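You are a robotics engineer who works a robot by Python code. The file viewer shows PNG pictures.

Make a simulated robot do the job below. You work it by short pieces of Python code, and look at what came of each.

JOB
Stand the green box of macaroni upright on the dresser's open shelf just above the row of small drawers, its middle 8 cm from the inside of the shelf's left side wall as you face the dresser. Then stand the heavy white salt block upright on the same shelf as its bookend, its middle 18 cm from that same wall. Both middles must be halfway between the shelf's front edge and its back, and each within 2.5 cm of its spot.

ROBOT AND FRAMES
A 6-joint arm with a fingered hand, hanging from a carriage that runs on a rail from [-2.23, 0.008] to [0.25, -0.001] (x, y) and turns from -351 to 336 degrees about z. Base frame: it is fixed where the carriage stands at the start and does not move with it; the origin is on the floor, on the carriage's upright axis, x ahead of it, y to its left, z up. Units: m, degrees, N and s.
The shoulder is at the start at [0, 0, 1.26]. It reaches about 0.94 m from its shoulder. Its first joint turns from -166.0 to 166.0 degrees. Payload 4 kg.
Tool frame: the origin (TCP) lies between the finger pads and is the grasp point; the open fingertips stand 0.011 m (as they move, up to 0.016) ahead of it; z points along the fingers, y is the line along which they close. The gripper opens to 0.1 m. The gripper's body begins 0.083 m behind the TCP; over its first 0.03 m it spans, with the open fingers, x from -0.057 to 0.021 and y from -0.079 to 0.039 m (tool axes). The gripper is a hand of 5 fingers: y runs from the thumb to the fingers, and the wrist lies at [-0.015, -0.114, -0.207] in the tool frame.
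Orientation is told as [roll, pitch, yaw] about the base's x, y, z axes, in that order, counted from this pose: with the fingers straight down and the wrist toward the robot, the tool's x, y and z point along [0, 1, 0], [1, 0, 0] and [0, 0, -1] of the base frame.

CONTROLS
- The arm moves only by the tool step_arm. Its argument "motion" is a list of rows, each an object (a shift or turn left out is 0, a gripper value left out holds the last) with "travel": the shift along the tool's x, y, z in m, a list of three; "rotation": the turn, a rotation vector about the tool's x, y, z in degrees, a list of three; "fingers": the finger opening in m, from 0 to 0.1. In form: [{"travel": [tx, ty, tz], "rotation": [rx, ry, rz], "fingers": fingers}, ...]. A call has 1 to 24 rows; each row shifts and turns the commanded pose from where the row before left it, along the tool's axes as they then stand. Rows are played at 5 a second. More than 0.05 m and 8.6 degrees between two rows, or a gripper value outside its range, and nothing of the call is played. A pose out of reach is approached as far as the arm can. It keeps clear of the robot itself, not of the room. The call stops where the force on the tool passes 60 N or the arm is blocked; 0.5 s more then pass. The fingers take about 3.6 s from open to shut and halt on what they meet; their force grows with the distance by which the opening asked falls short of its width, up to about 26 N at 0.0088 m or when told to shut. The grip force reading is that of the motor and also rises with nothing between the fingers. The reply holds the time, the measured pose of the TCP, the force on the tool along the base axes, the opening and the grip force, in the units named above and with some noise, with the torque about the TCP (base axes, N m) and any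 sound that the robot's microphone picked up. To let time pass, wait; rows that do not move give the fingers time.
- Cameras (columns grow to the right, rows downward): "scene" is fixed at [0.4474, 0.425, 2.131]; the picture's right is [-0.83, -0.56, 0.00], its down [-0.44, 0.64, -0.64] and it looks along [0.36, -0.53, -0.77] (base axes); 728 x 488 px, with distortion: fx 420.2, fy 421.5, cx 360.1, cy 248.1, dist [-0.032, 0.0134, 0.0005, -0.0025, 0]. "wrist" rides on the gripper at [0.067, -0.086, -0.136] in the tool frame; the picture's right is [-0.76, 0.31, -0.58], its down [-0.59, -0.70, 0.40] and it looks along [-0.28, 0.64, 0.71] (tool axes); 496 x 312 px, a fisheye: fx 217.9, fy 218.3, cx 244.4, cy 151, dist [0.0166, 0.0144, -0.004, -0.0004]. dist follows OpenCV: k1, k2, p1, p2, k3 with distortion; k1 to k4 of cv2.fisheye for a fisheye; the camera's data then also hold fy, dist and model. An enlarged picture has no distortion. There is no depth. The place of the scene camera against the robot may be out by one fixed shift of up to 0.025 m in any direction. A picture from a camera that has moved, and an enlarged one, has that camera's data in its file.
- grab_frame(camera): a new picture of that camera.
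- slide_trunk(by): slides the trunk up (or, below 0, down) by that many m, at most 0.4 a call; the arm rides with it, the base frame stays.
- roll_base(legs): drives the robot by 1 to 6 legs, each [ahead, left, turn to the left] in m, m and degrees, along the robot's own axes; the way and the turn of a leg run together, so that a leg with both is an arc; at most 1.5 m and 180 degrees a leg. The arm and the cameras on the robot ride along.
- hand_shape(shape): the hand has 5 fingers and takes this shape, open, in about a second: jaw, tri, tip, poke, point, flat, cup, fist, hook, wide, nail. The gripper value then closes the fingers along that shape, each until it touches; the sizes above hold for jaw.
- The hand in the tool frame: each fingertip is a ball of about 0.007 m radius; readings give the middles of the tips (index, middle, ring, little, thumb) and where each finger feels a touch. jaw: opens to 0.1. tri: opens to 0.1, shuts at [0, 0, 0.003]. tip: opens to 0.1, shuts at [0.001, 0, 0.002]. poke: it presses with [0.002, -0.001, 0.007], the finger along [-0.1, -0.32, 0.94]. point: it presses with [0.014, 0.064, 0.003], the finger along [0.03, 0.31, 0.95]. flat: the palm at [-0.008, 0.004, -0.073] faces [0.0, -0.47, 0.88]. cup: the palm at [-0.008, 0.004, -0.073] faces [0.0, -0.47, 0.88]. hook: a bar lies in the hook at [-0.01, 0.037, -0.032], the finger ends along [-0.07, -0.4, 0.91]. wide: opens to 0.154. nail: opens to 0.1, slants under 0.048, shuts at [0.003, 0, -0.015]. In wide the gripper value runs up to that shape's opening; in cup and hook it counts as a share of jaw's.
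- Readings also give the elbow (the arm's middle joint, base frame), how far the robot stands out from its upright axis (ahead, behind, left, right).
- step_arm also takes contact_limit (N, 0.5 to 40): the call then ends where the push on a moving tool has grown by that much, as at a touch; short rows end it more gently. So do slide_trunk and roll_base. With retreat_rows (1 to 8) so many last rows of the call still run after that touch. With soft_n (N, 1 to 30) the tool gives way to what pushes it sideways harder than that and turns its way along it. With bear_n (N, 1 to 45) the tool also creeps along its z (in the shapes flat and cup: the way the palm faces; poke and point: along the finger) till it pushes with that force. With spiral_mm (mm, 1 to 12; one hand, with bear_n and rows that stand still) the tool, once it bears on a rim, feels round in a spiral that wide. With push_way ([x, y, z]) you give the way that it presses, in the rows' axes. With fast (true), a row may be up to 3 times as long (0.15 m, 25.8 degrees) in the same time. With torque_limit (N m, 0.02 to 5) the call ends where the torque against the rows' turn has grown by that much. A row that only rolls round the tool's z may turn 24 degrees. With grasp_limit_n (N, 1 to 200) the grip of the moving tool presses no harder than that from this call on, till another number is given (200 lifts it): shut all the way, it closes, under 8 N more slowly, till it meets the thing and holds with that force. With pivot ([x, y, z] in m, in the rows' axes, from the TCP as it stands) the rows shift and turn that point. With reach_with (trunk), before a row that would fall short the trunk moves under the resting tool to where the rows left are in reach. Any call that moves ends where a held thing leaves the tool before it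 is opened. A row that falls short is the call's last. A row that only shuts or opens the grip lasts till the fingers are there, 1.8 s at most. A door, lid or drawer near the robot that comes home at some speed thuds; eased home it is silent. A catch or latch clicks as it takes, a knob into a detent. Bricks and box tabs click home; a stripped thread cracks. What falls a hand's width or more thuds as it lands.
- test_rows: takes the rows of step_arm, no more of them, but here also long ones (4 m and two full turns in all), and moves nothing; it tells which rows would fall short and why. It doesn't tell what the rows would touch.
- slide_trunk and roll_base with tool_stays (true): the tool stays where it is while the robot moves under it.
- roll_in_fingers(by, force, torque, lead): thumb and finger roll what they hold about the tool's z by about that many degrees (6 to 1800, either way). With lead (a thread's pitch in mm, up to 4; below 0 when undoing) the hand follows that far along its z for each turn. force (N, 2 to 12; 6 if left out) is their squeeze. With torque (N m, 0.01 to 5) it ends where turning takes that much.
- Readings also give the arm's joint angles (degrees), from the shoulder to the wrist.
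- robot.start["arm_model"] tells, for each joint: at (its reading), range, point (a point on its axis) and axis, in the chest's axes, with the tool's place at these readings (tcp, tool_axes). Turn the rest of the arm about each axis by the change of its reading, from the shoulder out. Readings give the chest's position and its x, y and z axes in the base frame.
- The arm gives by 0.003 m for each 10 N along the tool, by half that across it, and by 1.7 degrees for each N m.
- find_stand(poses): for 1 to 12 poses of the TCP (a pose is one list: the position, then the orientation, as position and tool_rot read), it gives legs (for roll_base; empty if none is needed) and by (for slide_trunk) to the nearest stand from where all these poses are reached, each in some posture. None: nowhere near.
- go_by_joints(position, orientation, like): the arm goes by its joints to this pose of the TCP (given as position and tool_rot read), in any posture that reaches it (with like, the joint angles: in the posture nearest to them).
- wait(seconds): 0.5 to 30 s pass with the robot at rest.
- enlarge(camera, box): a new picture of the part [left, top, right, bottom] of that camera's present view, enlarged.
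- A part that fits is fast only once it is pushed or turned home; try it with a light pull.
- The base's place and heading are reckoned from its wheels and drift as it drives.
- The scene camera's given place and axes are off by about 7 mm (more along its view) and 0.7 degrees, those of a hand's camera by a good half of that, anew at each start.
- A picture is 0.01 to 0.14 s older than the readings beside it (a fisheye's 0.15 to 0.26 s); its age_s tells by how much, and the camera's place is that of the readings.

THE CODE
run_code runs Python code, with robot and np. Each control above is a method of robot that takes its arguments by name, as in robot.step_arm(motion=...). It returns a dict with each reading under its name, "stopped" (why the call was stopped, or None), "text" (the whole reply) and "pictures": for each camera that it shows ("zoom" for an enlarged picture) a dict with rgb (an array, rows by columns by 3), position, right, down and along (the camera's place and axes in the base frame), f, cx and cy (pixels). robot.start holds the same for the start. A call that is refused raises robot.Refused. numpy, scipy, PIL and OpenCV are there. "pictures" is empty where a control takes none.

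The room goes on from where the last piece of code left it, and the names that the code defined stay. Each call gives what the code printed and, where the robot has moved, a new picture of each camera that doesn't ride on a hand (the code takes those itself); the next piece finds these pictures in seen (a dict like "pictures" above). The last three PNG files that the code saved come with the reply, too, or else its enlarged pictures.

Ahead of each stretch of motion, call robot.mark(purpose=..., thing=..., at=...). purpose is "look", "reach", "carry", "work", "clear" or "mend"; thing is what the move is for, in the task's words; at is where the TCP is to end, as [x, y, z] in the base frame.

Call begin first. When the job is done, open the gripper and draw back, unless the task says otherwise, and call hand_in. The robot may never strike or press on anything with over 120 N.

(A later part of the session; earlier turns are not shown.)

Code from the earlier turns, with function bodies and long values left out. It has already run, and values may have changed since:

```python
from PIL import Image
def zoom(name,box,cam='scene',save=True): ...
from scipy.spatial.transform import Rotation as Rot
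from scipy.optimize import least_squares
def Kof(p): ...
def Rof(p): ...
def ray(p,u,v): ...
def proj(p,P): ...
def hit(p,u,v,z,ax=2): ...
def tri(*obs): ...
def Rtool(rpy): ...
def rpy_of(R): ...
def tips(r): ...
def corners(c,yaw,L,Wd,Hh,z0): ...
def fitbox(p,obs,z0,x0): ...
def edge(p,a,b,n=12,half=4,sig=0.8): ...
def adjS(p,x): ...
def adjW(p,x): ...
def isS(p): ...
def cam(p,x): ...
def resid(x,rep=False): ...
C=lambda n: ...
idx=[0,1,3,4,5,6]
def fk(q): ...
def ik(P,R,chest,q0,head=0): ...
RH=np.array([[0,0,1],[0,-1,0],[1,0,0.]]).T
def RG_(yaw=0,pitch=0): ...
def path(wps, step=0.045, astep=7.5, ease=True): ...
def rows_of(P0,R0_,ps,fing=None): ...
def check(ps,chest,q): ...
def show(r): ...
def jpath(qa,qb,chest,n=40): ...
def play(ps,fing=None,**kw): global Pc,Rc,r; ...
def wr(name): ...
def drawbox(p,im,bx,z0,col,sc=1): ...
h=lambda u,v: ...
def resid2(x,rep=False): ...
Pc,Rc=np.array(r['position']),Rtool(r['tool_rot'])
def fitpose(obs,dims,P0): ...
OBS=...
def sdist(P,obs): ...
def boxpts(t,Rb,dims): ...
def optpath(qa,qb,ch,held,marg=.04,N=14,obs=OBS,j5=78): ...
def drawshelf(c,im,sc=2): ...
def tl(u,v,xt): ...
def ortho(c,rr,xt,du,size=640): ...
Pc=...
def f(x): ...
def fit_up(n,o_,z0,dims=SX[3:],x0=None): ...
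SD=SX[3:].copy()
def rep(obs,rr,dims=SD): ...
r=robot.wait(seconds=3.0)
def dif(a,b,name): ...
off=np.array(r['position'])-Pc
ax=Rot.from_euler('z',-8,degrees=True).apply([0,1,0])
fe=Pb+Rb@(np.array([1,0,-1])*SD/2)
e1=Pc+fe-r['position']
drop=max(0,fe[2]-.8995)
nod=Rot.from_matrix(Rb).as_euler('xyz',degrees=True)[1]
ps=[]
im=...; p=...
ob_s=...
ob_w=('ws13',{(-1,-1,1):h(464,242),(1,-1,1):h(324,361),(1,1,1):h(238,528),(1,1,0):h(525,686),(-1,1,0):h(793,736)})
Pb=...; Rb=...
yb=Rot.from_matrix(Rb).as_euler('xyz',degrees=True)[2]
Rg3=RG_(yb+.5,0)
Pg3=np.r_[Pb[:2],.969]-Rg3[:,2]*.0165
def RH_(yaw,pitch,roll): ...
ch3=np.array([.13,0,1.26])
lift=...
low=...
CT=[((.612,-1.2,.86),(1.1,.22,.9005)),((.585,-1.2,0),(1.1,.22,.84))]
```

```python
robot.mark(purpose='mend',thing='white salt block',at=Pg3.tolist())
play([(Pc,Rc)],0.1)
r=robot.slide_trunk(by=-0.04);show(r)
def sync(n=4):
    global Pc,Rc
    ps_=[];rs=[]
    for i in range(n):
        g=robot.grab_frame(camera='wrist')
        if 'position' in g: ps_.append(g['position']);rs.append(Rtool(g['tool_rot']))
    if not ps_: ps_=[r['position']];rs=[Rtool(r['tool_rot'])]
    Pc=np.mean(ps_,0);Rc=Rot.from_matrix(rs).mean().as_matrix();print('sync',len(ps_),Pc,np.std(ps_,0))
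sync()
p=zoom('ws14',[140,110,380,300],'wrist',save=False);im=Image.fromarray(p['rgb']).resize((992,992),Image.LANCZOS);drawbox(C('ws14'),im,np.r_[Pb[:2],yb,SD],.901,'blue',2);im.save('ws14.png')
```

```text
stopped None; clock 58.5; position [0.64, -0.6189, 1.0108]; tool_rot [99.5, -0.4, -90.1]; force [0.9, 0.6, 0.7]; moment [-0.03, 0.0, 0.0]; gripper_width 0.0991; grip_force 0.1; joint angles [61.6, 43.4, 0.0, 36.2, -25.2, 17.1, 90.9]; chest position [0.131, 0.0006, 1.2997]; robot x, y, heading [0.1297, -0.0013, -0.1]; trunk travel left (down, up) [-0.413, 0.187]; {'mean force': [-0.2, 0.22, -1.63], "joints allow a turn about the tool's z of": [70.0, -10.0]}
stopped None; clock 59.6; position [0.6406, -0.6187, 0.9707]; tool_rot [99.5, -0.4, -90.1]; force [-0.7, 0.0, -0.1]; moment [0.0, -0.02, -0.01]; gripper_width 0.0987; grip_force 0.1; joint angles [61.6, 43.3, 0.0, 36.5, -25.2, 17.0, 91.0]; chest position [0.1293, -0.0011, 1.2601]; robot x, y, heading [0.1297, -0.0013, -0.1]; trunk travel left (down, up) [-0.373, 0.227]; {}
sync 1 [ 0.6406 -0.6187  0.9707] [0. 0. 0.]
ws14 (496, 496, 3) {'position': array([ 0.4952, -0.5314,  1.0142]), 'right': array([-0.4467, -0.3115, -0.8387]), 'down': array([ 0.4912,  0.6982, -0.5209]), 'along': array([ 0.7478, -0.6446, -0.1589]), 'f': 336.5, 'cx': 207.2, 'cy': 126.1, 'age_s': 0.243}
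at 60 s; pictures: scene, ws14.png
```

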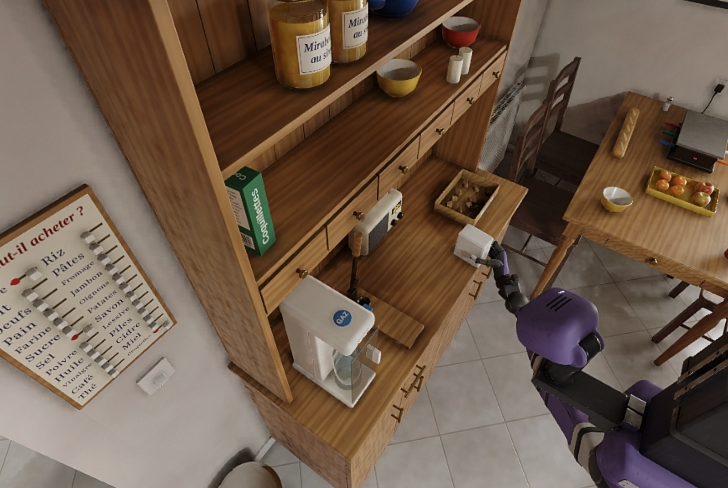

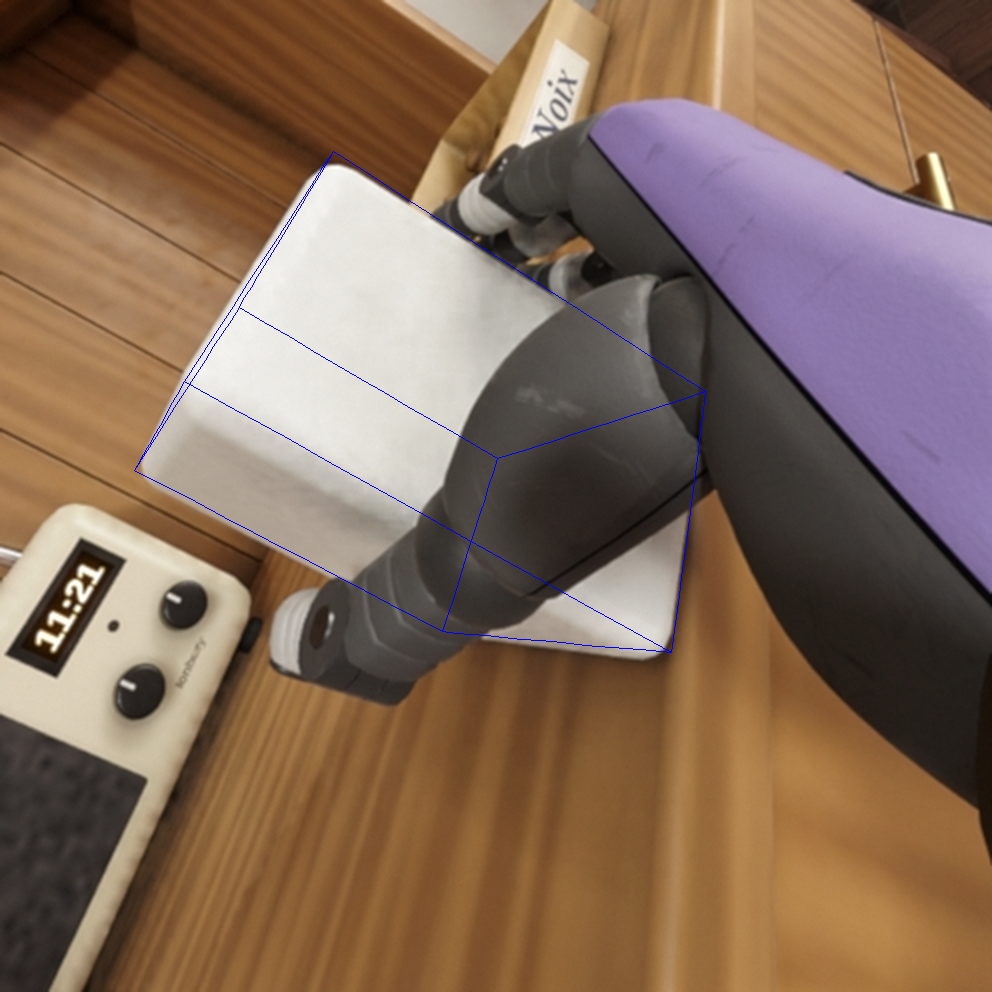

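```python
Pg3=Pg3+[0,.001,0];Rg3=RG_(yb+.5,3)
ps=path([(Pc,Rc),(Pg3,Rg3)],step=.02,astep=6);print(len(ps))
play(ps);print(r['fingertips'])
if np.linalg.norm(r['force'])<8:
    play([(Pc,Rc)]*4,0.0);print(r['fingertips']);r_g4=r
p=zoom('ws15',[140,110,380,300],'wrist',save=False);im=Image.fromarray(p['rgb']).resize((992,992),Image.LANCZOS);im.save('ws15.png')
zoom('hand18',[440,210,530,290]);
```

```text
4
stopped None; clock 61.5; position [0.6515, -0.6171, 0.9669]; tool_rot [87.0, -0.1, -95.2]; force [-0.5, -1.6, 1.0]; moment [-0.08, 0.01, 0.08]; gripper_width 0.0987; grip_force 0.0; joint angles [58.0, 38.0, 0.0, 53.8, -16.0, -4.2, 88.6]; chest position [0.1292, -0.0012, 1.2601]; robot x, y, heading [0.1297, -0.0013, -0.1]; trunk travel left (down, up) [-0.373, 0.227]; {'touch': [None, None, [-0.0292, 0.0352, -0.0386], None, None], "joints allow a turn about the tool's z of": [80.0, -30.0]}
[[0.0067, 0.0552, 0.0003], [-0.0115, 0.0573, 0.0032], [-0.0279, 0.0586, 0.0002], [-0.0441, 0.0537, -0.0212], [-0.0002, -0.0585, 0.0031]]
stopped None; clock 64.3; position [0.6505, -0.6182, 0.9674]; tool_rot [87.1, 0.1, -94.9]; force [-1.8, -5.0, 1.0]; moment [0.08, -0.07, 0.23]; gripper_width 0.0659; grip_force 26.1; joint angles [58.4, 38.1, 0.0, 53.5, -16.7, -4.1, 88.8]; chest position [0.1291, -0.0016, 1.2601]; robot x, y, heading [0.1297, -0.0013, -0.1]; trunk travel left (down, up) [-0.373, 0.227]; {'mean force': [-1.27, -3.11, 0.24], 'touch': [[0.0089, 0.031, -0.0408], [-0.0113, 0.0347, 0.0036], None, None, [-0.0008, -0.0372, 0.0022]], "joints allow a turn about the tool's z of": [80.0, -30.0]}
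[[0.0061, 0.0466, 0.0022], [-0.0107, 0.0377, 0.0036], [-0.0271, 0.0509, 0.0026], [-0.0432, 0.0501, -0.0195], [-0.0003, -0.0416, 0.0036]]
ws15 (496, 496, 3) {'position': array([ 0.5266, -0.5222,  1.0413]), 'right': array([-0.6387, -0.2512, -0.7273]), 'down': array([ 0.4256,  0.6722, -0.6058]), 'along': array([ 0.641 , -0.6966, -0.3224]), 'f': 336.5, 'cx': 207.2, 'cy': 126.1, 'age_s': 0.235}
hand18 (485, 728, 3) {'position': array([0.4474, 0.425 , 2.131 ]), 'right': array([-0.8251, -0.565 ,  0.    ]), 'down': array([-0.4352,  0.6356, -0.6377]), 'along': array([ 0.3603, -0.5262, -0.7703]), 'f': 2538.8, 'cx': -395.6, 'cy': 231.4, 'age_s': 0.106}
at 64 s; pictures: scene, ws15.png, hand18.png
```

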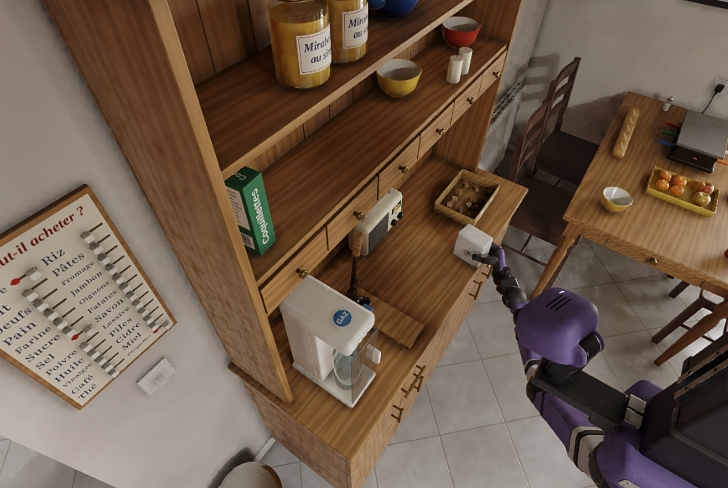

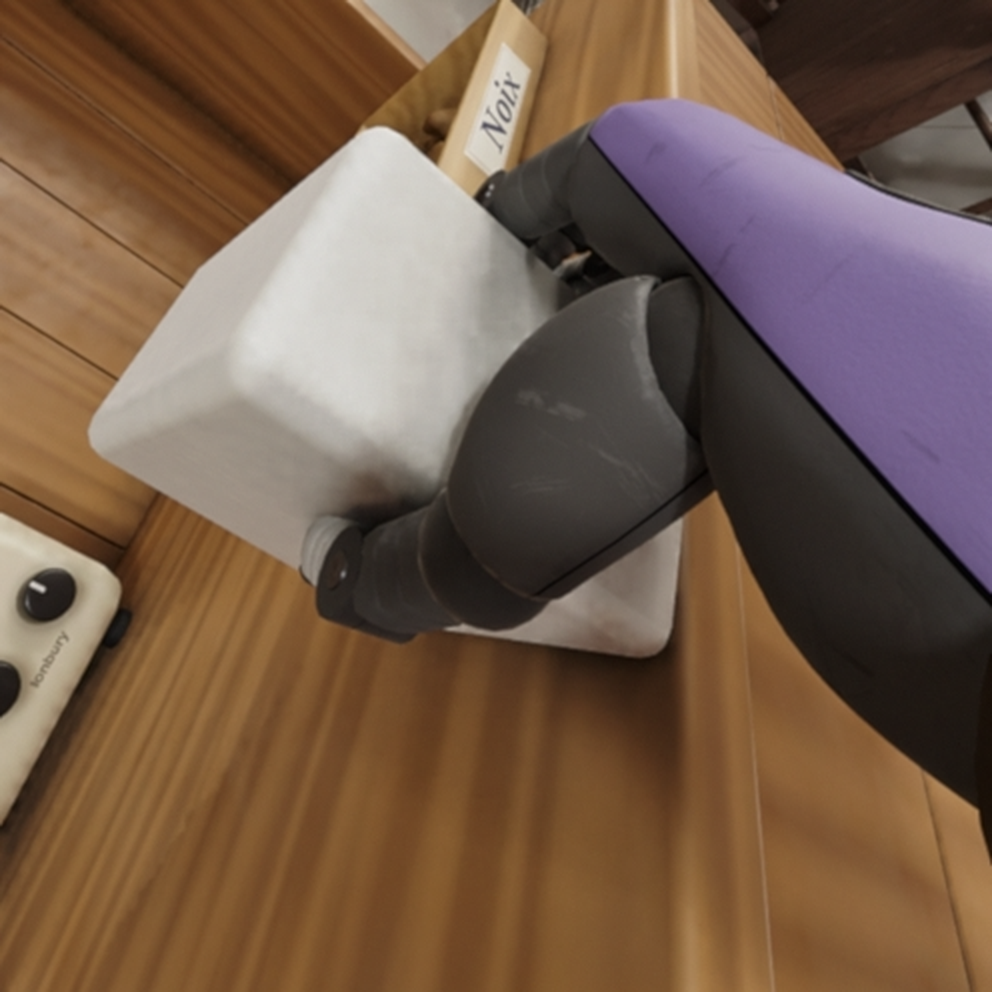

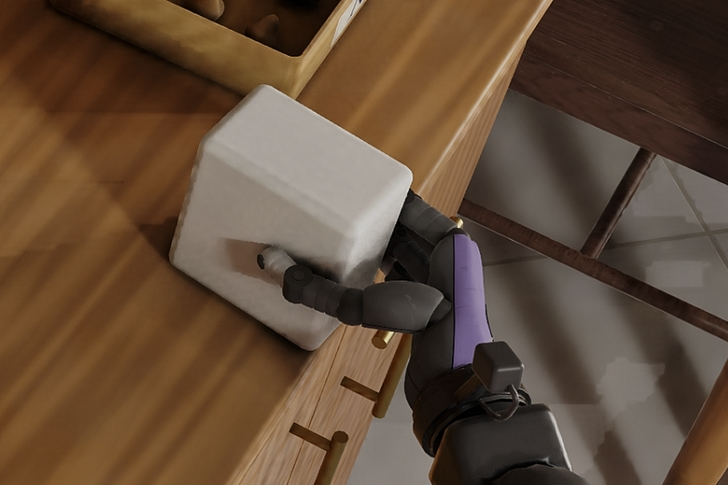

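```python
chU=np.array([.129,0,1.48])
check([(np.array(p_),RH_(*a)) for p_,a in[((.72,-.2,1.58),(5,-50,25)),((.76,-.04,1.62),(5,-45,20)),((.87,-.012,1.61),(4,-35,5)),((.93,-.008,1.59),(3,-22,0)),((.955,-.008,1.57),(3,-10,0))]],chU,[10,40,0,100,20,-10,90])
Pc=np.array([.651,-.6176,.9672]);y0=yb+.5
lift=[(Pc+[dx,dy,dz],RH_(y0,-th,ro)) for dx,dy,dz,th,ro in[(0,0,.004,0,0),(0,0,.012,7,0),(.001,0,.023,15,0),(.002,.002,.039,23,1),(.004,.007,.062,30.5,4),(.006,.014,.087,37,9),(.008,.021,.11,42.5,15),(.01,.028,.128,47,21),(.011,.033,.138,49.3,24),(.011,.034,.141,50,25)]]
check(lift,r['chest position'],r['joint angles'])
cl=[round(float(sdist(p_+low@r_.T,CT).min()),3) for p_,r_ in lift];print(cl)
t=robot.test_rows(motion=rows_of(Pc,Rc,lift))['text'];print(t)
if t.startswith('every row') and min(cl)>.008:
    robot.mark(purpose='carry',thing='white salt block',at=[.956,-.008,1.56])
    play(lift);print(r['fingertips']);r_c=r
    p=zoom('ws16',[140,110,380,300],'wrist',save=False);im=Image.fromarray(p['rgb']).resize((992,992),Image.LANCZOS);im.save('ws16.png')
    zoom('hand19',[440,190,540,290]);
```

```text
[ 0.72 -0.2   1.58] [ 10.  33. 115.  23. -28. 117.] 0.0 elb [ 0.36 -0.04  1.19] w [ 0.55 -0.1   1.44]
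[ 0.76 -0.04  1.62] [-14.  44. 109.  46. -20.  89.] 0.0 elb [0.4  0.07 1.24] w [0.59 0.06 1.49]
[ 0.87  -0.012  1.61 ] [-15.  56.  79.  46.  -5.  83.] 0.0 elb [0.45 0.08 1.3 ] w [0.7  0.09 1.49]
[ 0.93  -0.008  1.59 ] [-14.  64.  63.  48.  -7.  76.] 0.0 elb [0.47 0.09 1.35] w [0.74 0.1  1.5 ]
[ 0.955 -0.008  1.57 ] [-14.  68.  58.  51. -15.  69.] 0.0 elb [0.48 0.09 1.38] w [0.75 0.1  1.52]
[ 0.651 -0.618  0.971] [ 58.  38.  53. -16.  -1.  90.] 0.0 elb [ 0.27 -0.22  0.99] w [ 0.46 -0.48  0.96]
[ 0.651 -0.618  0.979] [ 58.  39.  48. -15.   9.  93.] 0.0 elb [ 0.27 -0.22  1.  ] w [ 0.46 -0.49  0.94]
[ 0.652 -0.618  0.99 ] [ 57.  41.  40. -14.  20.  97.] 0.0 elb [ 0.28 -0.23  1.01] w [ 0.47 -0.49  0.92]
[ 0.653 -0.616  1.006] [ 56.  44.  33. -13.  30. 102.] 0.0 elb [ 0.29 -0.24  1.02] w [ 0.48 -0.48  0.91]
[ 0.655 -0.611  1.029] [ 54.  45.  33. -10.  34. 110.] 0.0 elb [ 0.3  -0.24  1.02] w [ 0.49 -0.48  0.92]
[ 0.657 -0.604  1.054] [ 53.  43.  38.  -8.  32. 119.] 0.0 elb [ 0.3  -0.23  1.02] w [ 0.5  -0.47  0.93]
[ 0.659 -0.597  1.077] [ 52.  42.  44.  -7.  29. 128.] 0.0 elb [ 0.3  -0.22  1.01] w [ 0.51 -0.47  0.95]
[ 0.661 -0.59   1.095] [ 51.  41.  48.  -8.  27. 135.] 0.0 elb [ 0.3  -0.21  1.01] w [ 0.51 -0.46  0.96]
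[ 0.662 -0.585  1.105] [ 51.  41.  50.  -8.  26. 138.] 0.0 elb [ 0.3  -0.21  1.  ] w [ 0.51 -0.46  0.97]
[ 0.662 -0.584  1.108] [ 51.  41.  51.  -8.  25. 140.] 0.0 elb [ 0.3  -0.21  1.  ] w [ 0.51 -0.46  0.97]
[0.015, 0.018, 0.021, 0.025, 0.033, 0.039, 0.052, 0.051, 0.054, 0.055]
every row is in reach
fingertips at the last pose, as now bent (base frame): [[0.671, -0.629, 1.1], [0.682, -0.614, 1.094], [0.696, -0.62, 1.079], [0.694, -0.613, 1.054], [0.655, -0.544, 1.122]]
stopped None; clock 67.0; position [0.6607, -0.5812, 1.1053]; tool_rot [141.8, 15.9, -75.7]; force [0.2, 0.9, -19.1]; moment [-0.32, 0.54, 0.0]; gripper_width 0.0615; grip_force 26.0; joint angles [51.3, 40.6, 0.0, 50.5, -9.0, 25.0, 138.8]; chest position [0.1289, 0.0006, 1.2601]; robot x, y, heading [0.1297, -0.0013, -0.1]; trunk travel left (down, up) [-0.373, 0.227]; {'touch': [[0.0057, 0.036, -0.0113], [-0.0129, 0.0369, 0.0049], None, [-0.0479, 0.021, -0.0655], [-0.0028, -0.0347, 0.0024]], "joints allow a turn about the tool's z of": [60.0, -20.0]}
[[0.0039, 0.0431, 0.0028], [-0.0123, 0.0404, 0.0039], [-0.028, 0.051, 0.0019], [-0.0438, 0.0541, -0.0211], [-0.0026, -0.0392, 0.0035]]
ws16 (496, 496, 3) {'position': array([ 0.5059, -0.5195,  1.0646]), 'right': array([ 0.2411,  0.0181, -0.9704]), 'down': array([0.5169, 0.8439, 0.1442]), 'along': array([ 0.8214, -0.5363,  0.1942]), 'f': 336.5, 'cx': 207.2, 'cy': 126.1, 'age_s': 0.229}
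hand19 (485, 728, 3) {'position': array([0.4474, 0.425 , 2.131 ]), 'right': array([-0.8251, -0.565 ,  0.    ]), 'down': array([-0.4352,  0.6356, -0.6377]), 'along': array([ 0.3603, -0.5262, -0.7703]), 'f': 2027.6, 'cx': -267.6, 'cy': 282.1, 'age_s': 0.1}
at 67 s; pictures: scene, ws16.png, hand19.png
```

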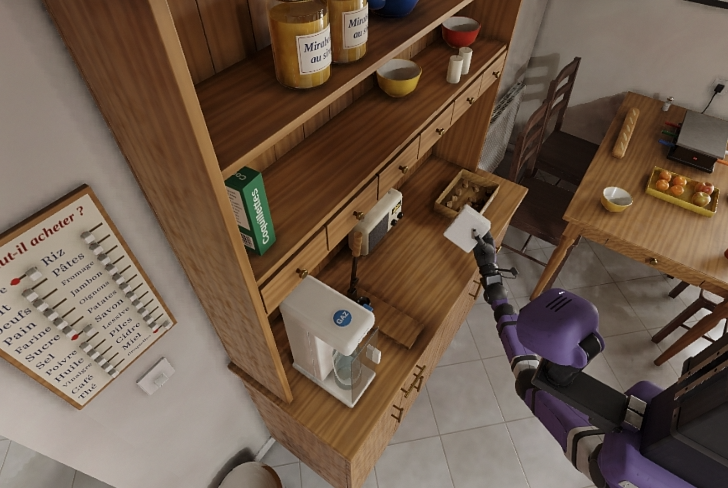

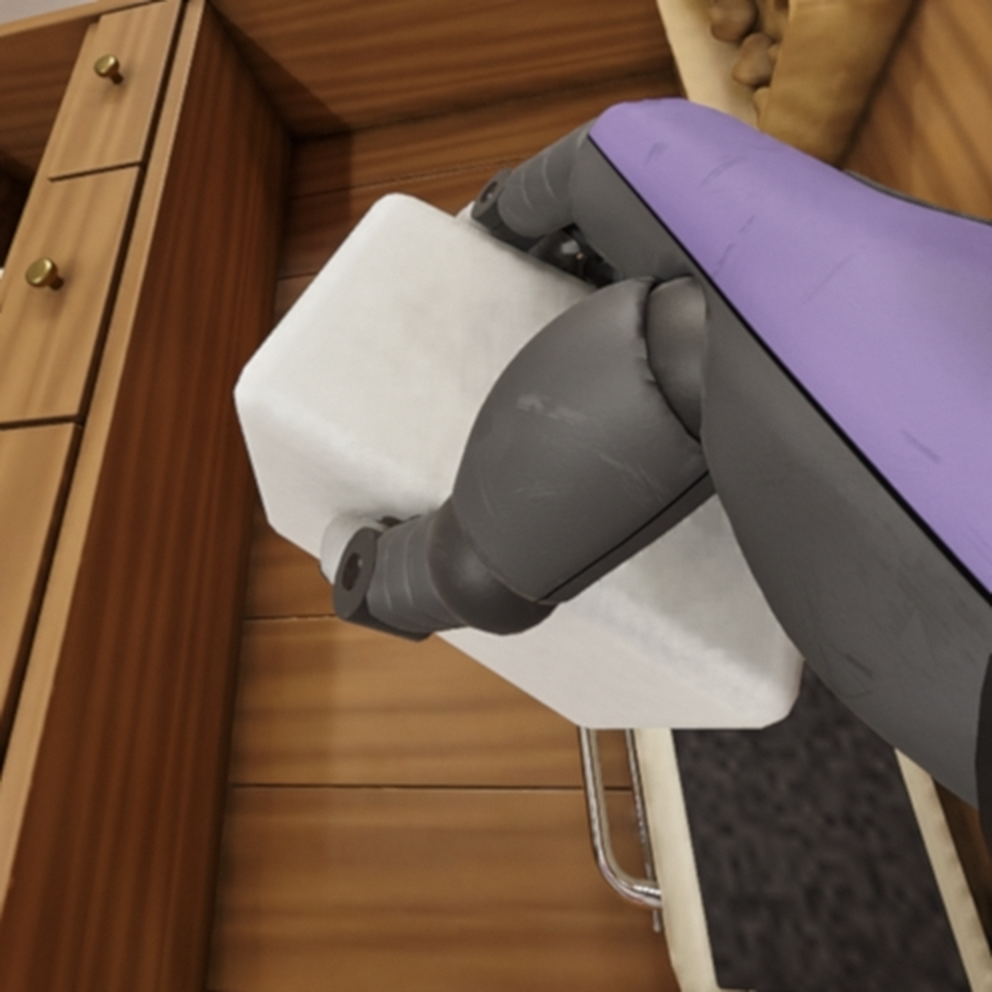

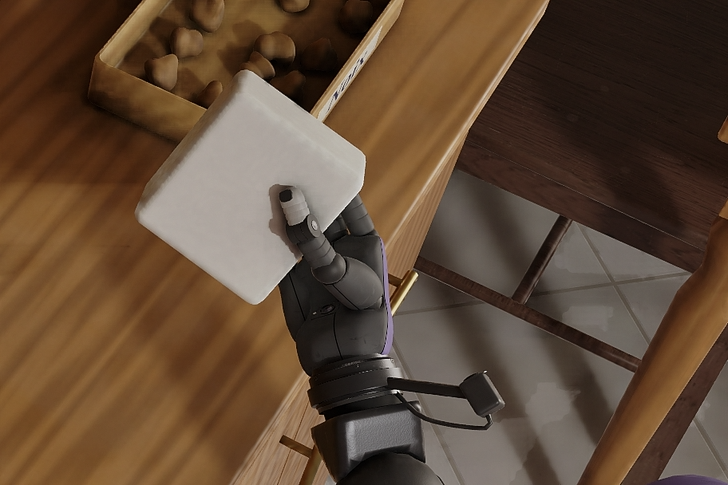

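```python
def fitpose(obs,dims,P0,R0_=None):
    R0_=np.eye(3) if R0_ is None else R0_
    def f(x):
        R=Rot.from_rotvec(x[3:]).as_matrix()@R0_;rr=[]
        for n,o in obs:
            c=C(n)
            for k,uv in o.items():
                P=x[:3]+R@(np.array([k[0]/2,k[1]/2,k[2]-.5])*dims);rr+=list((proj(c,P)[0]-uv)/c['f']/(0.002 if isS(c) else .006))
        return rr
    o=least_squares(f,np.r_[P0,0,0,0]);return o.x[:3],Rot.from_rotvec(o.x[3:]).as_matrix()@R0_,np.abs(o.fun).max()
ob_s=('hand19',{(1,1,1):(246,66),(-1,1,1):(368,175),(1,1,0):(133,217),(-1,1,0):(256,308)})
ob_w=('ws16',{(-1,-1,1):h(390,184),(-1,1,1):h(230,385),(1,1,1):h(267,526),(1,1,0):h(578,729),(-1,1,0):h(789,731)})
for obs in([ob_w],[ob_s,ob_w]): Pb,Rb=rep(obs,r_c)
r=robot.wait(seconds=2.0);show(r);print(r['fingertips'])
p=zoom('ws17',[140,110,380,300],'wrist',save=False);dif('ws16','ws17','dif.png')
p=zoom('hand20',[440,190,540,290],save=False);dif('hand19','hand20','dif2.png')
```

```text
[ 0.6974 -0.5681  1.0875] [ 29.4 -20.6   3.3] 1.5 low z [1.0059 1.0357 1.0438 1.0736] in tool [-0.0417  0.0014  0.0098] thumb on block [-0.0274  0.0436  0.0235]
[ 0.6969 -0.5681  1.0875] [ 29.4 -20.6   3.3] 1.9 low z [1.0059 1.0358 1.0438 1.0736] in tool [-0.0413  0.0013  0.0095] thumb on block [-0.027   0.0436  0.0234]
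stopped None; clock 69.0; position [0.6619, -0.5815, 1.1057]; tool_rot [142.3, 16.0, -75.5]; force [1.0, 0.2, -17.9]; moment [-0.3, 0.58, 0.01]; gripper_width 0.0615; grip_force 26.4; joint angles [51.1, 40.7, 0.0, 50.5, -8.7, 25.2, 139.2]; chest position [0.1289, 0.0006, 1.2601]; robot x, y, heading [0.1297, -0.0013, -0.1]; trunk travel left (down, up) [-0.373, 0.227]; {'mean force': [-0.24, 0.2, -18.6], 'touch': [[0.0062, 0.0358, -0.0118], [-0.0124, 0.0374, 0.0048], None, [-0.0485, 0.021, -0.0655], [-0.0041, -0.0334, 0.0018]]}
[[0.0039, 0.0431, 0.0028], [-0.0123, 0.0404, 0.0039], [-0.028, 0.051, 0.0019], [-0.0438, 0.0541, -0.0211], [-0.0026, -0.0392, 0.0035]]
ws17 (496, 496, 3) {'position': array([ 0.5047, -0.5174,  1.0642]), 'right': array([ 0.2488,  0.0189, -0.9684]), 'down': array([0.5161, 0.8435, 0.1491]), 'along': array([ 0.8196, -0.5369,  0.2001]), 'f': 336.5, 'cx': 207.2, 'cy': 126.1, 'age_s': 0.231}
hand20 (485, 728, 3) {'position': array([0.4474, 0.425 , 2.131 ]), 'right': array([-0.8251, -0.565 ,  0.    ]), 'down': array([-0.4352,  0.6356, -0.6377]), 'along': array([ 0.3603, -0.5262, -0.7703]), 'f': 2027.6, 'cx': -267.6, 'cy': 282.1, 'age_s': 0.102}
at 69 s; pictures: scene, dif.png, dif2.png
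```

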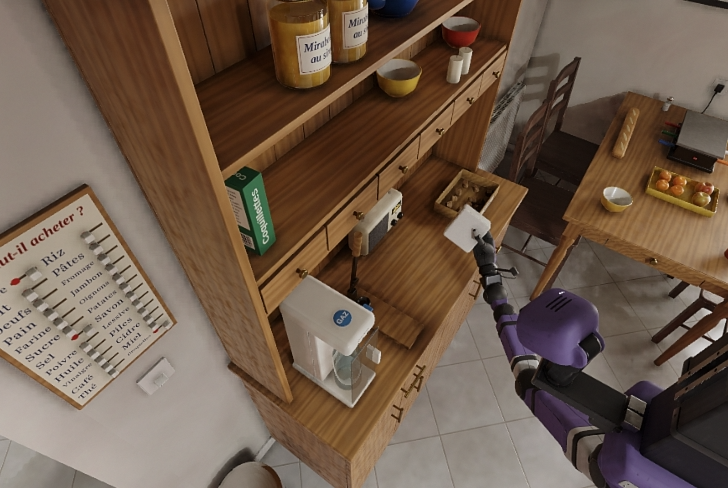

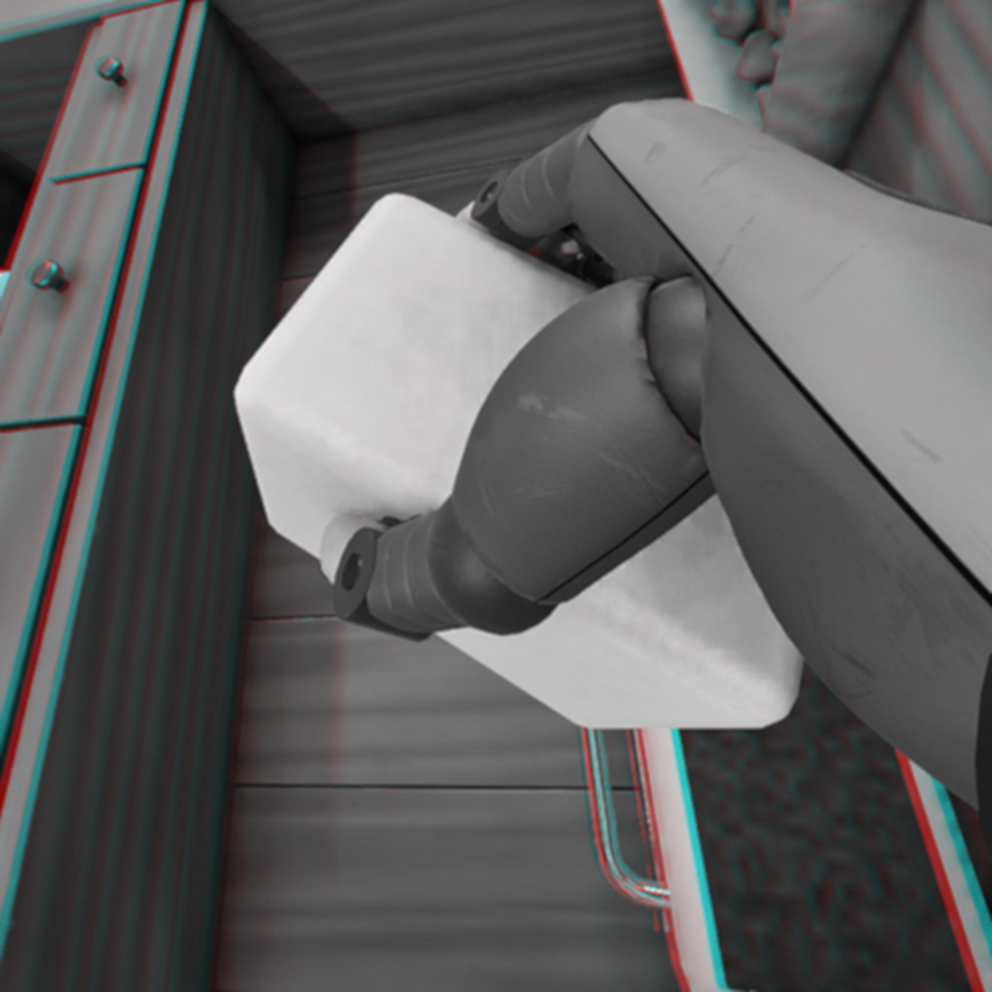

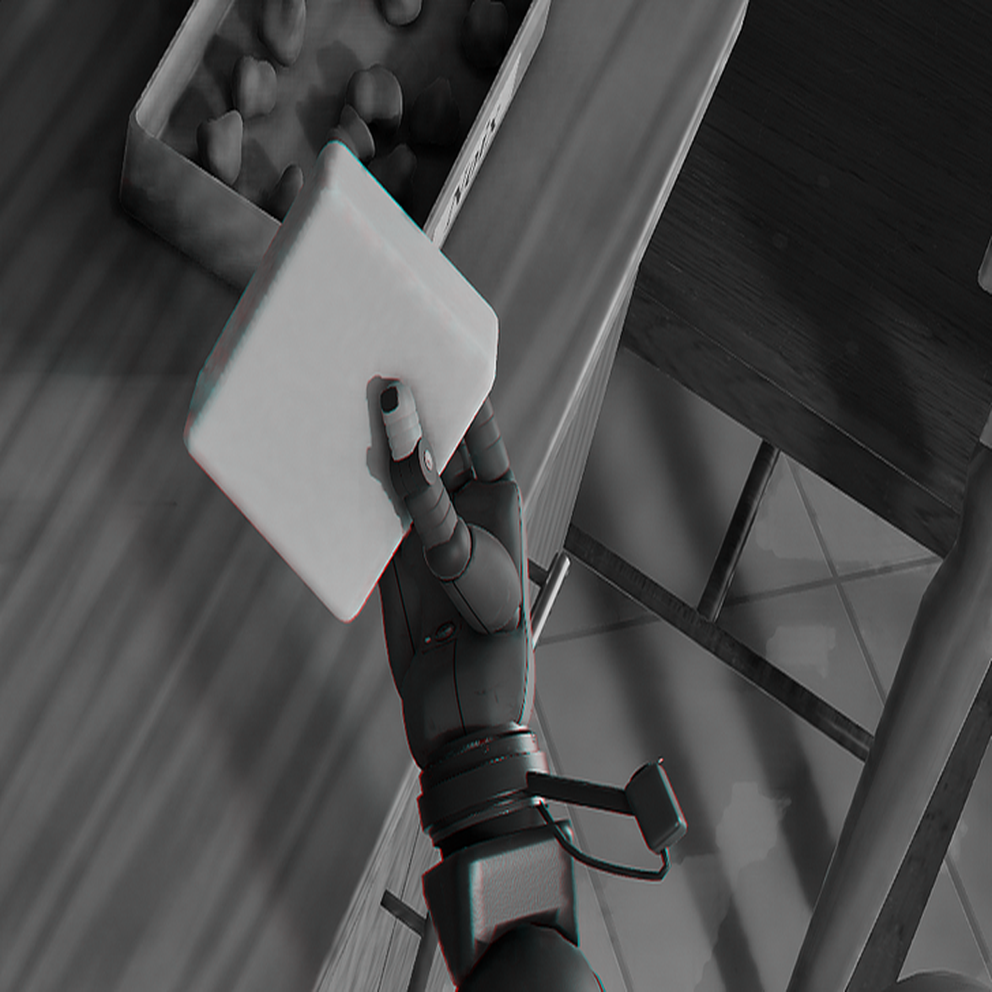

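```python
Rt=Rtool(r_c['tool_rot']);SD2=np.array([.108,.07,.117]);bR=Rt.T@Rb;bt=Rt.T@(Pb-Rb[:,1]*.0025-r_c['position'])
print('block vs level hand (yaw,pitch,roll)',Rot.from_matrix(RH@bR).as_euler('ZYX',degrees=True),bt)
robot.mark(purpose='carry',thing='white salt block',at=[.943,-.01,1.562])
r=robot.slide_trunk(by=0.22);show(r);print(r['fingertips']);Pc=Pc+[0,0,.22];print(np.array(r['position'])-Pc)
p=zoom('ws18',[140,110,380,300],'wrist',save=False);dif('ws17','ws18','dif.png')
ch=np.array(r['chest position'])
def hand_for(yaw,nod,edge):
    Rw=Rot.from_euler('yz',[nod,yaw],degrees=True).as_matrix();Rh=Rw@bR.T
    return np.array(edge)-Rw@(np.array([1,0,-1])*SD2/2)-Rh@bt,Rh
def ypr(R): return Rot.from_matrix(R@RH.T).as_euler('ZYX',degrees=True).round(1)
for nod in(0,10,16,20): P_,R_=hand_for(2,nod,[1.028,-.006,1.479]);print(nod,P_,ypr(R_),sdist(P_+low@R_.T,OBS).min())
```

```text
block vs level hand (yaw,pitch,roll) [-4.9933 28.8591  8.1944] [-0.0416  0.0037  0.0091]
stopped None; clock 72.4; position [0.6614, -0.5818, 1.3254]; tool_rot [142.2, 15.9, -75.5]; force [0.1, -0.7, -17.9]; moment [-0.31, 0.57, -0.01]; gripper_width 0.0615; grip_force 26.4; joint angles [51.2, 40.7, 0.0, 50.3, -8.8, 25.3, 139.1]; chest position [0.1286, 0.0001, 1.4798]; robot x, y, heading [0.1297, -0.0013, -0.1]; trunk travel left (down, up) [-0.593, 0.007]; {'touch': [[0.0062, 0.0355, -0.0125], [-0.0135, 0.0367, 0.0046], None, [-0.0477, 0.0205, -0.0652], [-0.0032, -0.0337, 0.0029]]}
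[[0.0039, 0.0431, 0.0028], [-0.0123, 0.0404, 0.0039], [-0.028, 0.051, 0.0019], [-0.0438, 0.0541, -0.0211], [-0.0026, -0.0392, 0.0035]]
[-0.0006  0.0018 -0.0028]
ws18 (496, 496, 3) {'position': array([ 0.5045, -0.5168,  1.2838]), 'right': array([ 0.2464,  0.0192, -0.969 ]), 'down': array([0.5158, 0.8438, 0.1479]), 'along': array([ 0.8205, -0.5363,  0.198 ]), 'f': 336.5, 'cx': 207.2, 'cy': 126.1, 'age_s': 0.219}
0 [ 0.9455 -0.0014  1.5687] [ 12.1 -27.6 -12. ] -0.015069582461322506
10 [ 0.9623 -0.0008  1.5816] [ 11.3 -17.8 -10.1] 0.0024704155002620576
16 [ 0.9734 -0.0005  1.5879] [ 11.1 -11.8  -9.1] 0.010963551950387682
20 [ 0.9811 -0.0002  1.5914] [11.  -7.9 -8.5] 0.02281981370456072
at 72 s; pictures: scene, dif.png
```

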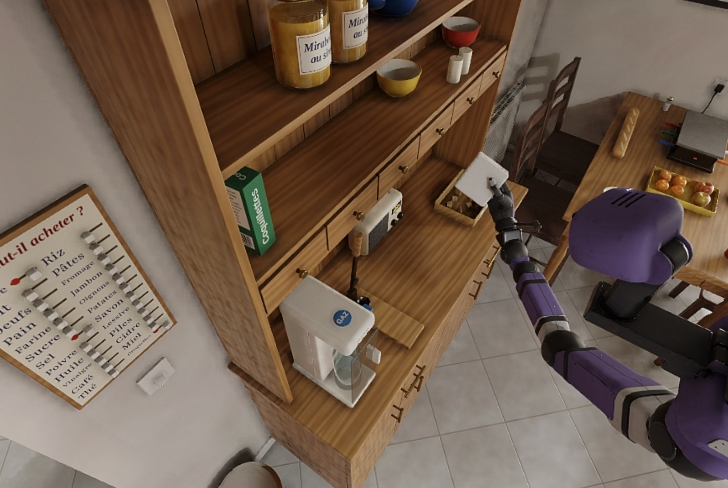

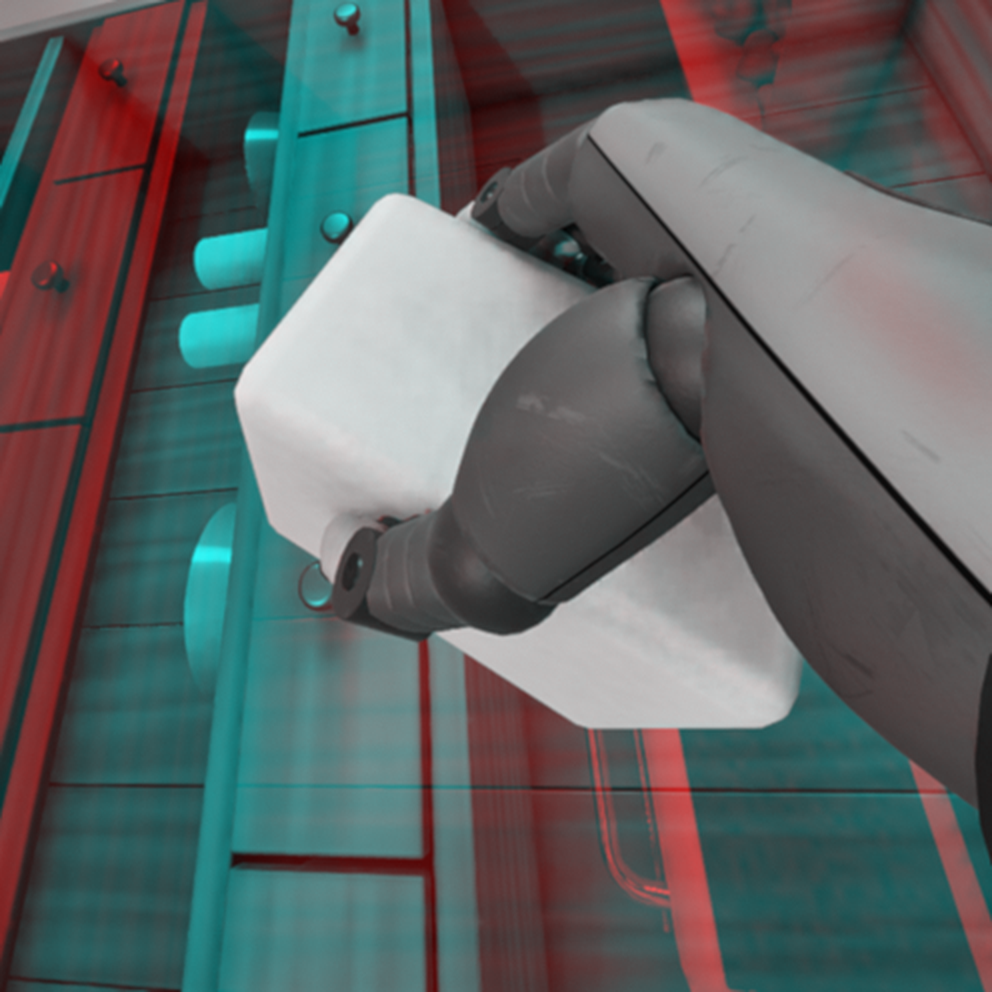

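```python
held=boxpts(bt,bR,SD2);held=np.vstack([held,[bt+bR@(np.array([i/2,j/2,k/2])*SD2) for i in(-.5,.5) for j in(-1,1) for k in(-1,1)]])
hp=np.vstack([low,[[0,-.055,.012],[0,-.056,-.02],[0,-.055,-.055],[-.015,-.089,-.114],[-.015,-.113,-.137],[.088,-.11,-.15],[.08,-.1,-.128],[.08,-.07,-.135],[.05,-.1,-.128],[-.028,.06,.005],[.015,.055,-.03]]])
lowd=np.vstack([np.linspace(low[i],low[j],5) for i,j in((2,4),(4,6),(6,8),(3,5),(5,7),(7,11),(8,12),(9,10))])
SH=[((.862,-1.1,1.36),(1.1,.2,1.480)),((.862,-1.1,1.724),(1.1,.2,1.75)),((.856,.171,.9),(1.1,.195,2.2)),((1.082,-1.1,.9),(1.1,.2,2))]+[((.83,y-.013,1.403),(.87,y+.013,1.43)) for y in(.066,-.145,-.357,-.566)]+OBS[4:]
GBX=[((.905,.063,1.478),(1.03,.125,1.657))]
def clear(ps,q):
    for p_,r_ in ps:
        q,e,pts=ik(p_,r_,ch,q);B=p_+held@r_.T;H_=p_+np.vstack([hp,lowd])@r_.T
        arm=np.vstack([np.linspace(pts[2],pts[3],6),pts[4]])
        print(p_.round(3),ypr(r_),q[idx].round(0),round(e,3),'blk %.3f hand %.3f arm %.3f green %.3f comx %.3f'%(sdist(B,SH).min(),sdist(H_,SH).min(),sdist(arm,SH).min()-.058,sdist(np.vstack([B,H_]),GBX).min(),(p_+r_@bt)[0]))
    return q
Pe,Re=np.array([.745,-.07,1.618]),RH_(4,-50,25)
qa=ik(Pc,Rc,ch,r['joint angles'])[0];qb=ik(Pe,Re,ch,[-10,44,0,109,46,-20,89])[0]
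wp=optpath(qa,qb,ch,held,marg=.045)
ps5=path(wp,step=.03);print(len(ps5))
q=clear(ps5,qa)
print(robot.test_rows(motion=rows_of(Pc,Rc,ps5))['text'])
ent=[(Pe,Re),(np.array([.85,-.04,1.616]),RH_(8,-46,16)),(np.array([.915,-.017,1.614]),RH_(10,-32,3)),(np.array([.955,-.006,1.608]),RH_(11,-20,-4)),(np.array([.972,-.003,1.599]),RH_(11,-13,-7))]
ps6=path(ent,step=.03,astep=7);q=clear(ps6,q)
```

```text
23
[ 0.665 -0.576  1.337] [ -6.5 -50.   25. ] [ 50.  40.  54.  -6.  23. 140.] 0.0 blk 0.097 hand 0.166 arm 0.321 green 0.610 comx 0.702
[ 0.669 -0.563  1.353] [ -8.9 -50.   25. ] [ 47.  38.  60.  -1.  19. 139.] 0.0 blk 0.089 hand 0.152 arm 0.302 green 0.595 comx 0.707
[ 0.673 -0.543  1.373] [-11.9 -50.   25. ] [ 44.  36.  67.   5.  14. 138.] 0.0 blk 0.078 hand 0.139 arm 0.278 green 0.575 comx 0.711
[ 0.674 -0.523  1.394] [-14.6 -50.   25. ] [ 41.  34.  73.  11.   9. 136.] 0.0 blk 0.069 hand 0.132 arm 0.261 green 0.555 comx 0.712
[ 0.674 -0.502  1.413] [-16.8 -50.   25. ] [ 37.  33.  79.  15.   5. 133.] 0.0 blk 0.068 hand 0.130 arm 0.245 green 0.535 comx 0.712
[ 0.672 -0.48   1.432] [-18.5 -50.   25. ] [ 35.  32.  84.  19.   2. 130.] 0.0 blk 0.075 hand 0.133 arm 0.221 green 0.514 comx 0.711
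[ 0.671 -0.458  1.45 ] [-19.7 -50.   25. ] [ 32.  32.  89.  23.  -1. 127.] 0.0 blk 0.062 hand 0.139 arm 0.199 green 0.492 comx 0.710
[ 0.671 -0.435  1.468] [-20.3 -50.   25. ] [ 29.  31.  93.  26.  -4. 123.] 0.0 blk 0.052 hand 0.149 arm 0.178 green 0.468 comx 0.709
[ 0.671 -0.412  1.485] [-20.6 -50.   25. ] [ 26.  31.  97.  29.  -6. 120.] 0.0 blk 0.053 hand 0.152 arm 0.159 green 0.446 comx 0.709
[ 0.672 -0.388  1.501] [-20.4 -50.   25. ] [ 23.  31. 100.  31.  -9. 117.] 0.0 blk 0.059 hand 0.139 arm 0.143 green 0.423 comx 0.710
[ 0.675 -0.364  1.515] [-19.4 -50.   25. ] [ 21.  32. 103.  33. -11. 114.] 0.0 blk 0.050 hand 0.129 arm 0.131 green 0.397 comx 0.714
[ 0.68  -0.339  1.529] [-18.2 -50.   25. ] [ 18.  32. 105.  34. -12. 112.] 0.0 blk 0.053 hand 0.122 arm 0.120 green 0.370 comx 0.719
[ 0.687 -0.314  1.54 ] [-16.5 -50.   25. ] [ 15.  33. 107.  36. -14. 109.] 0.0 blk 0.061 hand 0.118 arm 0.112 green 0.341 comx 0.726
[ 0.694 -0.288  1.551] [-14.6 -50.   25. ] [ 12.  34. 108.  37. -15. 108.] 0.0 blk 0.056 hand 0.117 arm 0.107 green 0.312 comx 0.733
[ 0.701 -0.262  1.561] [-12.6 -50.   25. ] [  9.  34. 109.  38. -16. 106.] 0.0 blk 0.051 hand 0.123 arm 0.105 green 0.282 comx 0.740
[ 0.708 -0.236  1.571] [-10.4 -50.   25. ] [  6.  35. 110.  38. -17. 104.] 0.0 blk 0.050 hand 0.118 arm 0.107 green 0.253 comx 0.746
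[ 0.715 -0.209  1.579] [ -8.2 -50.   25. ] [  4.  36. 111.  39. -18. 103.] 0.0 blk 0.051 hand 0.113 arm 0.111 green 0.223 comx 0.753
[ 0.722 -0.183  1.587] [ -5.9 -50.   25. ] [  1.  37. 112.  40. -19. 102.] 0.0 blk 0.053 hand 0.109 arm 0.116 green 0.194 comx 0.759
[ 0.728 -0.156  1.595] [ -3.6 -50.   25. ] [ -2.  38. 112.  40. -20. 101.] 0.0 blk 0.057 hand 0.105 arm 0.120 green 0.165 comx 0.765
[ 0.734 -0.129  1.602] [ -1.2 -50.   25. ] [ -5.  39. 112.  41. -20. 100.] 0.0 blk 0.063 hand 0.103 arm 0.123 green 0.137 comx 0.770
[ 0.739 -0.101  1.61 ] [  1.2 -50.   25. ] [ -7.  40. 112.  41. -21.  99.] 0.0 blk 0.069 hand 0.103 arm 0.127 green 0.112 comx 0.775
[ 0.743 -0.081  1.615] [  3. -50.  25.] [ -9.  41. 112.  42. -21.  98.] 0.0 blk 0.072 hand 0.103 arm 0.130 green 0.096 comx 0.778
[ 0.745 -0.07   1.618] [  4. -50.  25.] [-10.  41. 111.  42. -22.  98.] 0.0 blk 0.071 hand 0.104 arm 0.132 green 0.089 comx 0.780
every row is in reach
fingertips at the last pose, as now bent (base frame): [[0.763, -0.11, 1.61], [0.774, -0.099, 1.601], [0.786, -0.101, 1.588], [0.783, -0.097, 1.561], [0.736, -0.033, 1.628]]
[ 0.755 -0.067  1.618] [  4.4 -49.6  24.1] [-10.  42. 109.  41. -20.  98.] 0.0 blk 0.063 hand 0.097 arm 0.126 green 0.079 comx 0.790
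[ 0.775 -0.062  1.618] [  5.2 -49.   22.4] [-10.  44. 105.  40. -18.  99.] 0.0 blk 0.051 hand 0.086 arm 0.116 green 0.060 comx 0.810
[ 0.801 -0.055  1.617] [  6.2 -48.   20.2] [-10.  46.  99.  39. -15. 100.] 0.0 blk 0.045 hand 0.073 arm 0.104 green 0.039 comx 0.836
[ 0.827 -0.047  1.617] [  7.2 -47.   18. ] [-10.  49.  92.  38. -12. 100.] 0.0 blk 0.043 hand 0.057 arm 0.095 green 0.028 comx 0.862
[ 0.853 -0.039  1.616] [  8.2 -45.4  15.4] [-10.  51.  86.  38.  -9. 100.] 0.0 blk 0.034 hand 0.042 arm 0.089 green 0.023 comx 0.887
[ 0.876 -0.031  1.615] [  9.3 -40.6  10.6] [-10.  54.  80.  38.  -9.  95.] 0.0 blk 0.034 hand 0.036 arm 0.084 green 0.022 comx 0.909
[ 0.899 -0.022  1.615] [  9.9 -35.8   6.2] [-11.  57.  75.  38.  -9.  91.] 0.0 blk 0.034 hand 0.032 arm 0.072 green 0.021 comx 0.930
[ 0.919 -0.016  1.614] [ 10.2 -30.8   2.2] [-11.  60.  70.  38.  -8.  86.] 0.0 blk 0.036 hand 0.031 arm 0.064 green 0.022 comx 0.949
[ 0.939 -0.01   1.611] [ 10.8 -25.2  -1.1] [-11.  63.  66.  38. -10.  81.] 0.0 blk 0.031 hand 0.029 arm 0.060 green 0.017 comx 0.965
[ 0.956 -0.006  1.608] [ 11.  -19.7  -4.1] [-11.  65.  62.  37. -11.  76.] 0.0 blk 0.023 hand 0.026 arm 0.059 green 0.013 comx 0.979
[ 0.967 -0.004  1.603] [ 11.  -15.3  -6. ] [-11.  67.  59.  38. -13.  73.] 0.0 blk 0.014 hand 0.025 arm 0.056 green 0.011 comx 0.988
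[ 0.972 -0.003  1.599] [ 11. -13.  -7.] [-11.  68.  58.  38. -14.  71.] 0.0 blk 0.009 hand 0.025 arm 0.054 green 0.010 comx 0.991
at 72 s; pictures: scene
```

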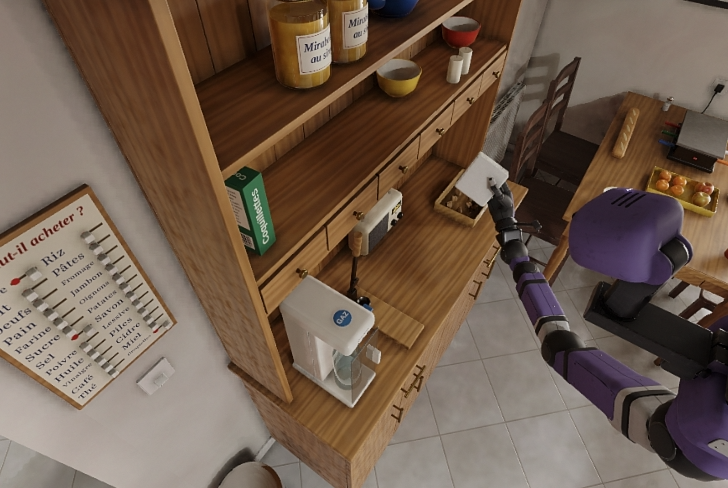

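```python
wp=[(Pc,Rc),(np.array([.671,-.435,1.47]),RH_(-3,-50,25)),(np.array([.70,-.26,1.568]),RH_(0,-50,25)),(np.array([.74,-.12,1.608]),RH_(3,-50,25)),(np.array([.78,-.065,1.617]),RH_(5,-50,24))]
ps5=path(wp,step=.031);print(len(ps5))
cl=[round(float(sdist(p_+held@r_.T,SH).min()),3) for p_,r_ in ps5];print(cl)
t=robot.test_rows(motion=rows_of(Pc,Rc,ps5))['text'];print(t)
if t.startswith('every row') and min(cl)>.035:
    robot.mark(purpose='carry',thing='white salt block',at=[.945,-.005,1.565])
    play(ps5);print(r['fingertips'],np.array(r['position'])-Pc)
    p=zoom('ws19',[140,110,380,300],'wrist',save=False);dif('ws18','ws19','dif.png')
    wr('ws19f');im=Image.open('ws19f.png');drawshelf(C('ws19f'),im);im.save('ws19f.png');zoom('hand21',[215,120,415,290])
```

```text
23
[0.1, 0.091, 0.082, 0.075, 0.079, 0.075, 0.067, 0.064, 0.048, 0.044, 0.048, 0.064, 0.061, 0.058, 0.058, 0.058, 0.06, 0.062, 0.065, 0.067, 0.064, 0.053, 0.048]
every row is in reach
fingertips at the last pose, as now bent (base frame): [[0.798, -0.105, 1.609], [0.809, -0.094, 1.601], [0.821, -0.096, 1.588], [0.818, -0.092, 1.56], [0.77, -0.028, 1.627]]
stopped None; clock 78.1; position [0.781, -0.0654, 1.6173]; tool_rot [142.0, 15.3, -66.2]; force [0.9, 0.1, -17.6]; moment [-0.36, 0.53, 0.01]; gripper_width 0.0615; grip_force 25.9; joint angles [-9.6, 44.2, 0.0, 103.6, 39.5, -18.6, 101.4]; chest position [0.1283, 0.0, 1.4794]; robot x, y, heading [0.1297, -0.0013, -0.1]; trunk travel left (down, up) [-0.593, 0.007]; {'touch': [[0.0066, 0.0361, -0.0117], [-0.0134, 0.0376, 0.0049], None, [-0.0481, 0.0218, -0.0663], [-0.0038, -0.0341, 0.0014]], "joints allow a turn about the tool's z of": [40.0, -300.0]}
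[[0.0039, 0.0431, 0.0028], [-0.0123, 0.0404, 0.0039], [-0.028, 0.051, 0.0019], [-0.0438, 0.0541, -0.0211], [-0.0026, -0.0392, 0.0035]] [ 0.001  -0.0004  0.0003]
ws19 (496, 496, 3) {'position': array([ 0.6169, -0.0291,  1.576 ]), 'right': array([ 0.241 ,  0.0483, -0.9694]), 'down': array([0.3724, 0.9177, 0.1383]), 'along': array([ 0.8962, -0.3943,  0.2032]), 'f': 336.5, 'cx': 207.2, 'cy': 126.1, 'age_s': 0.226}
hand21 (485, 728, 3) {'position': array([0.4474, 0.425 , 2.131 ]), 'right': array([-0.8251, -0.565 ,  0.    ]), 'down': array([-0.4352,  0.6356, -0.6377]), 'along': array([ 0.3603, -0.5262, -0.7703]), 'f': 1198.0, 'cx': 492.7, 'cy': 366.0, 'age_s': 0.13}
at 78 s; pictures: scene, dif.png, ws19f.png, hand21.png
```

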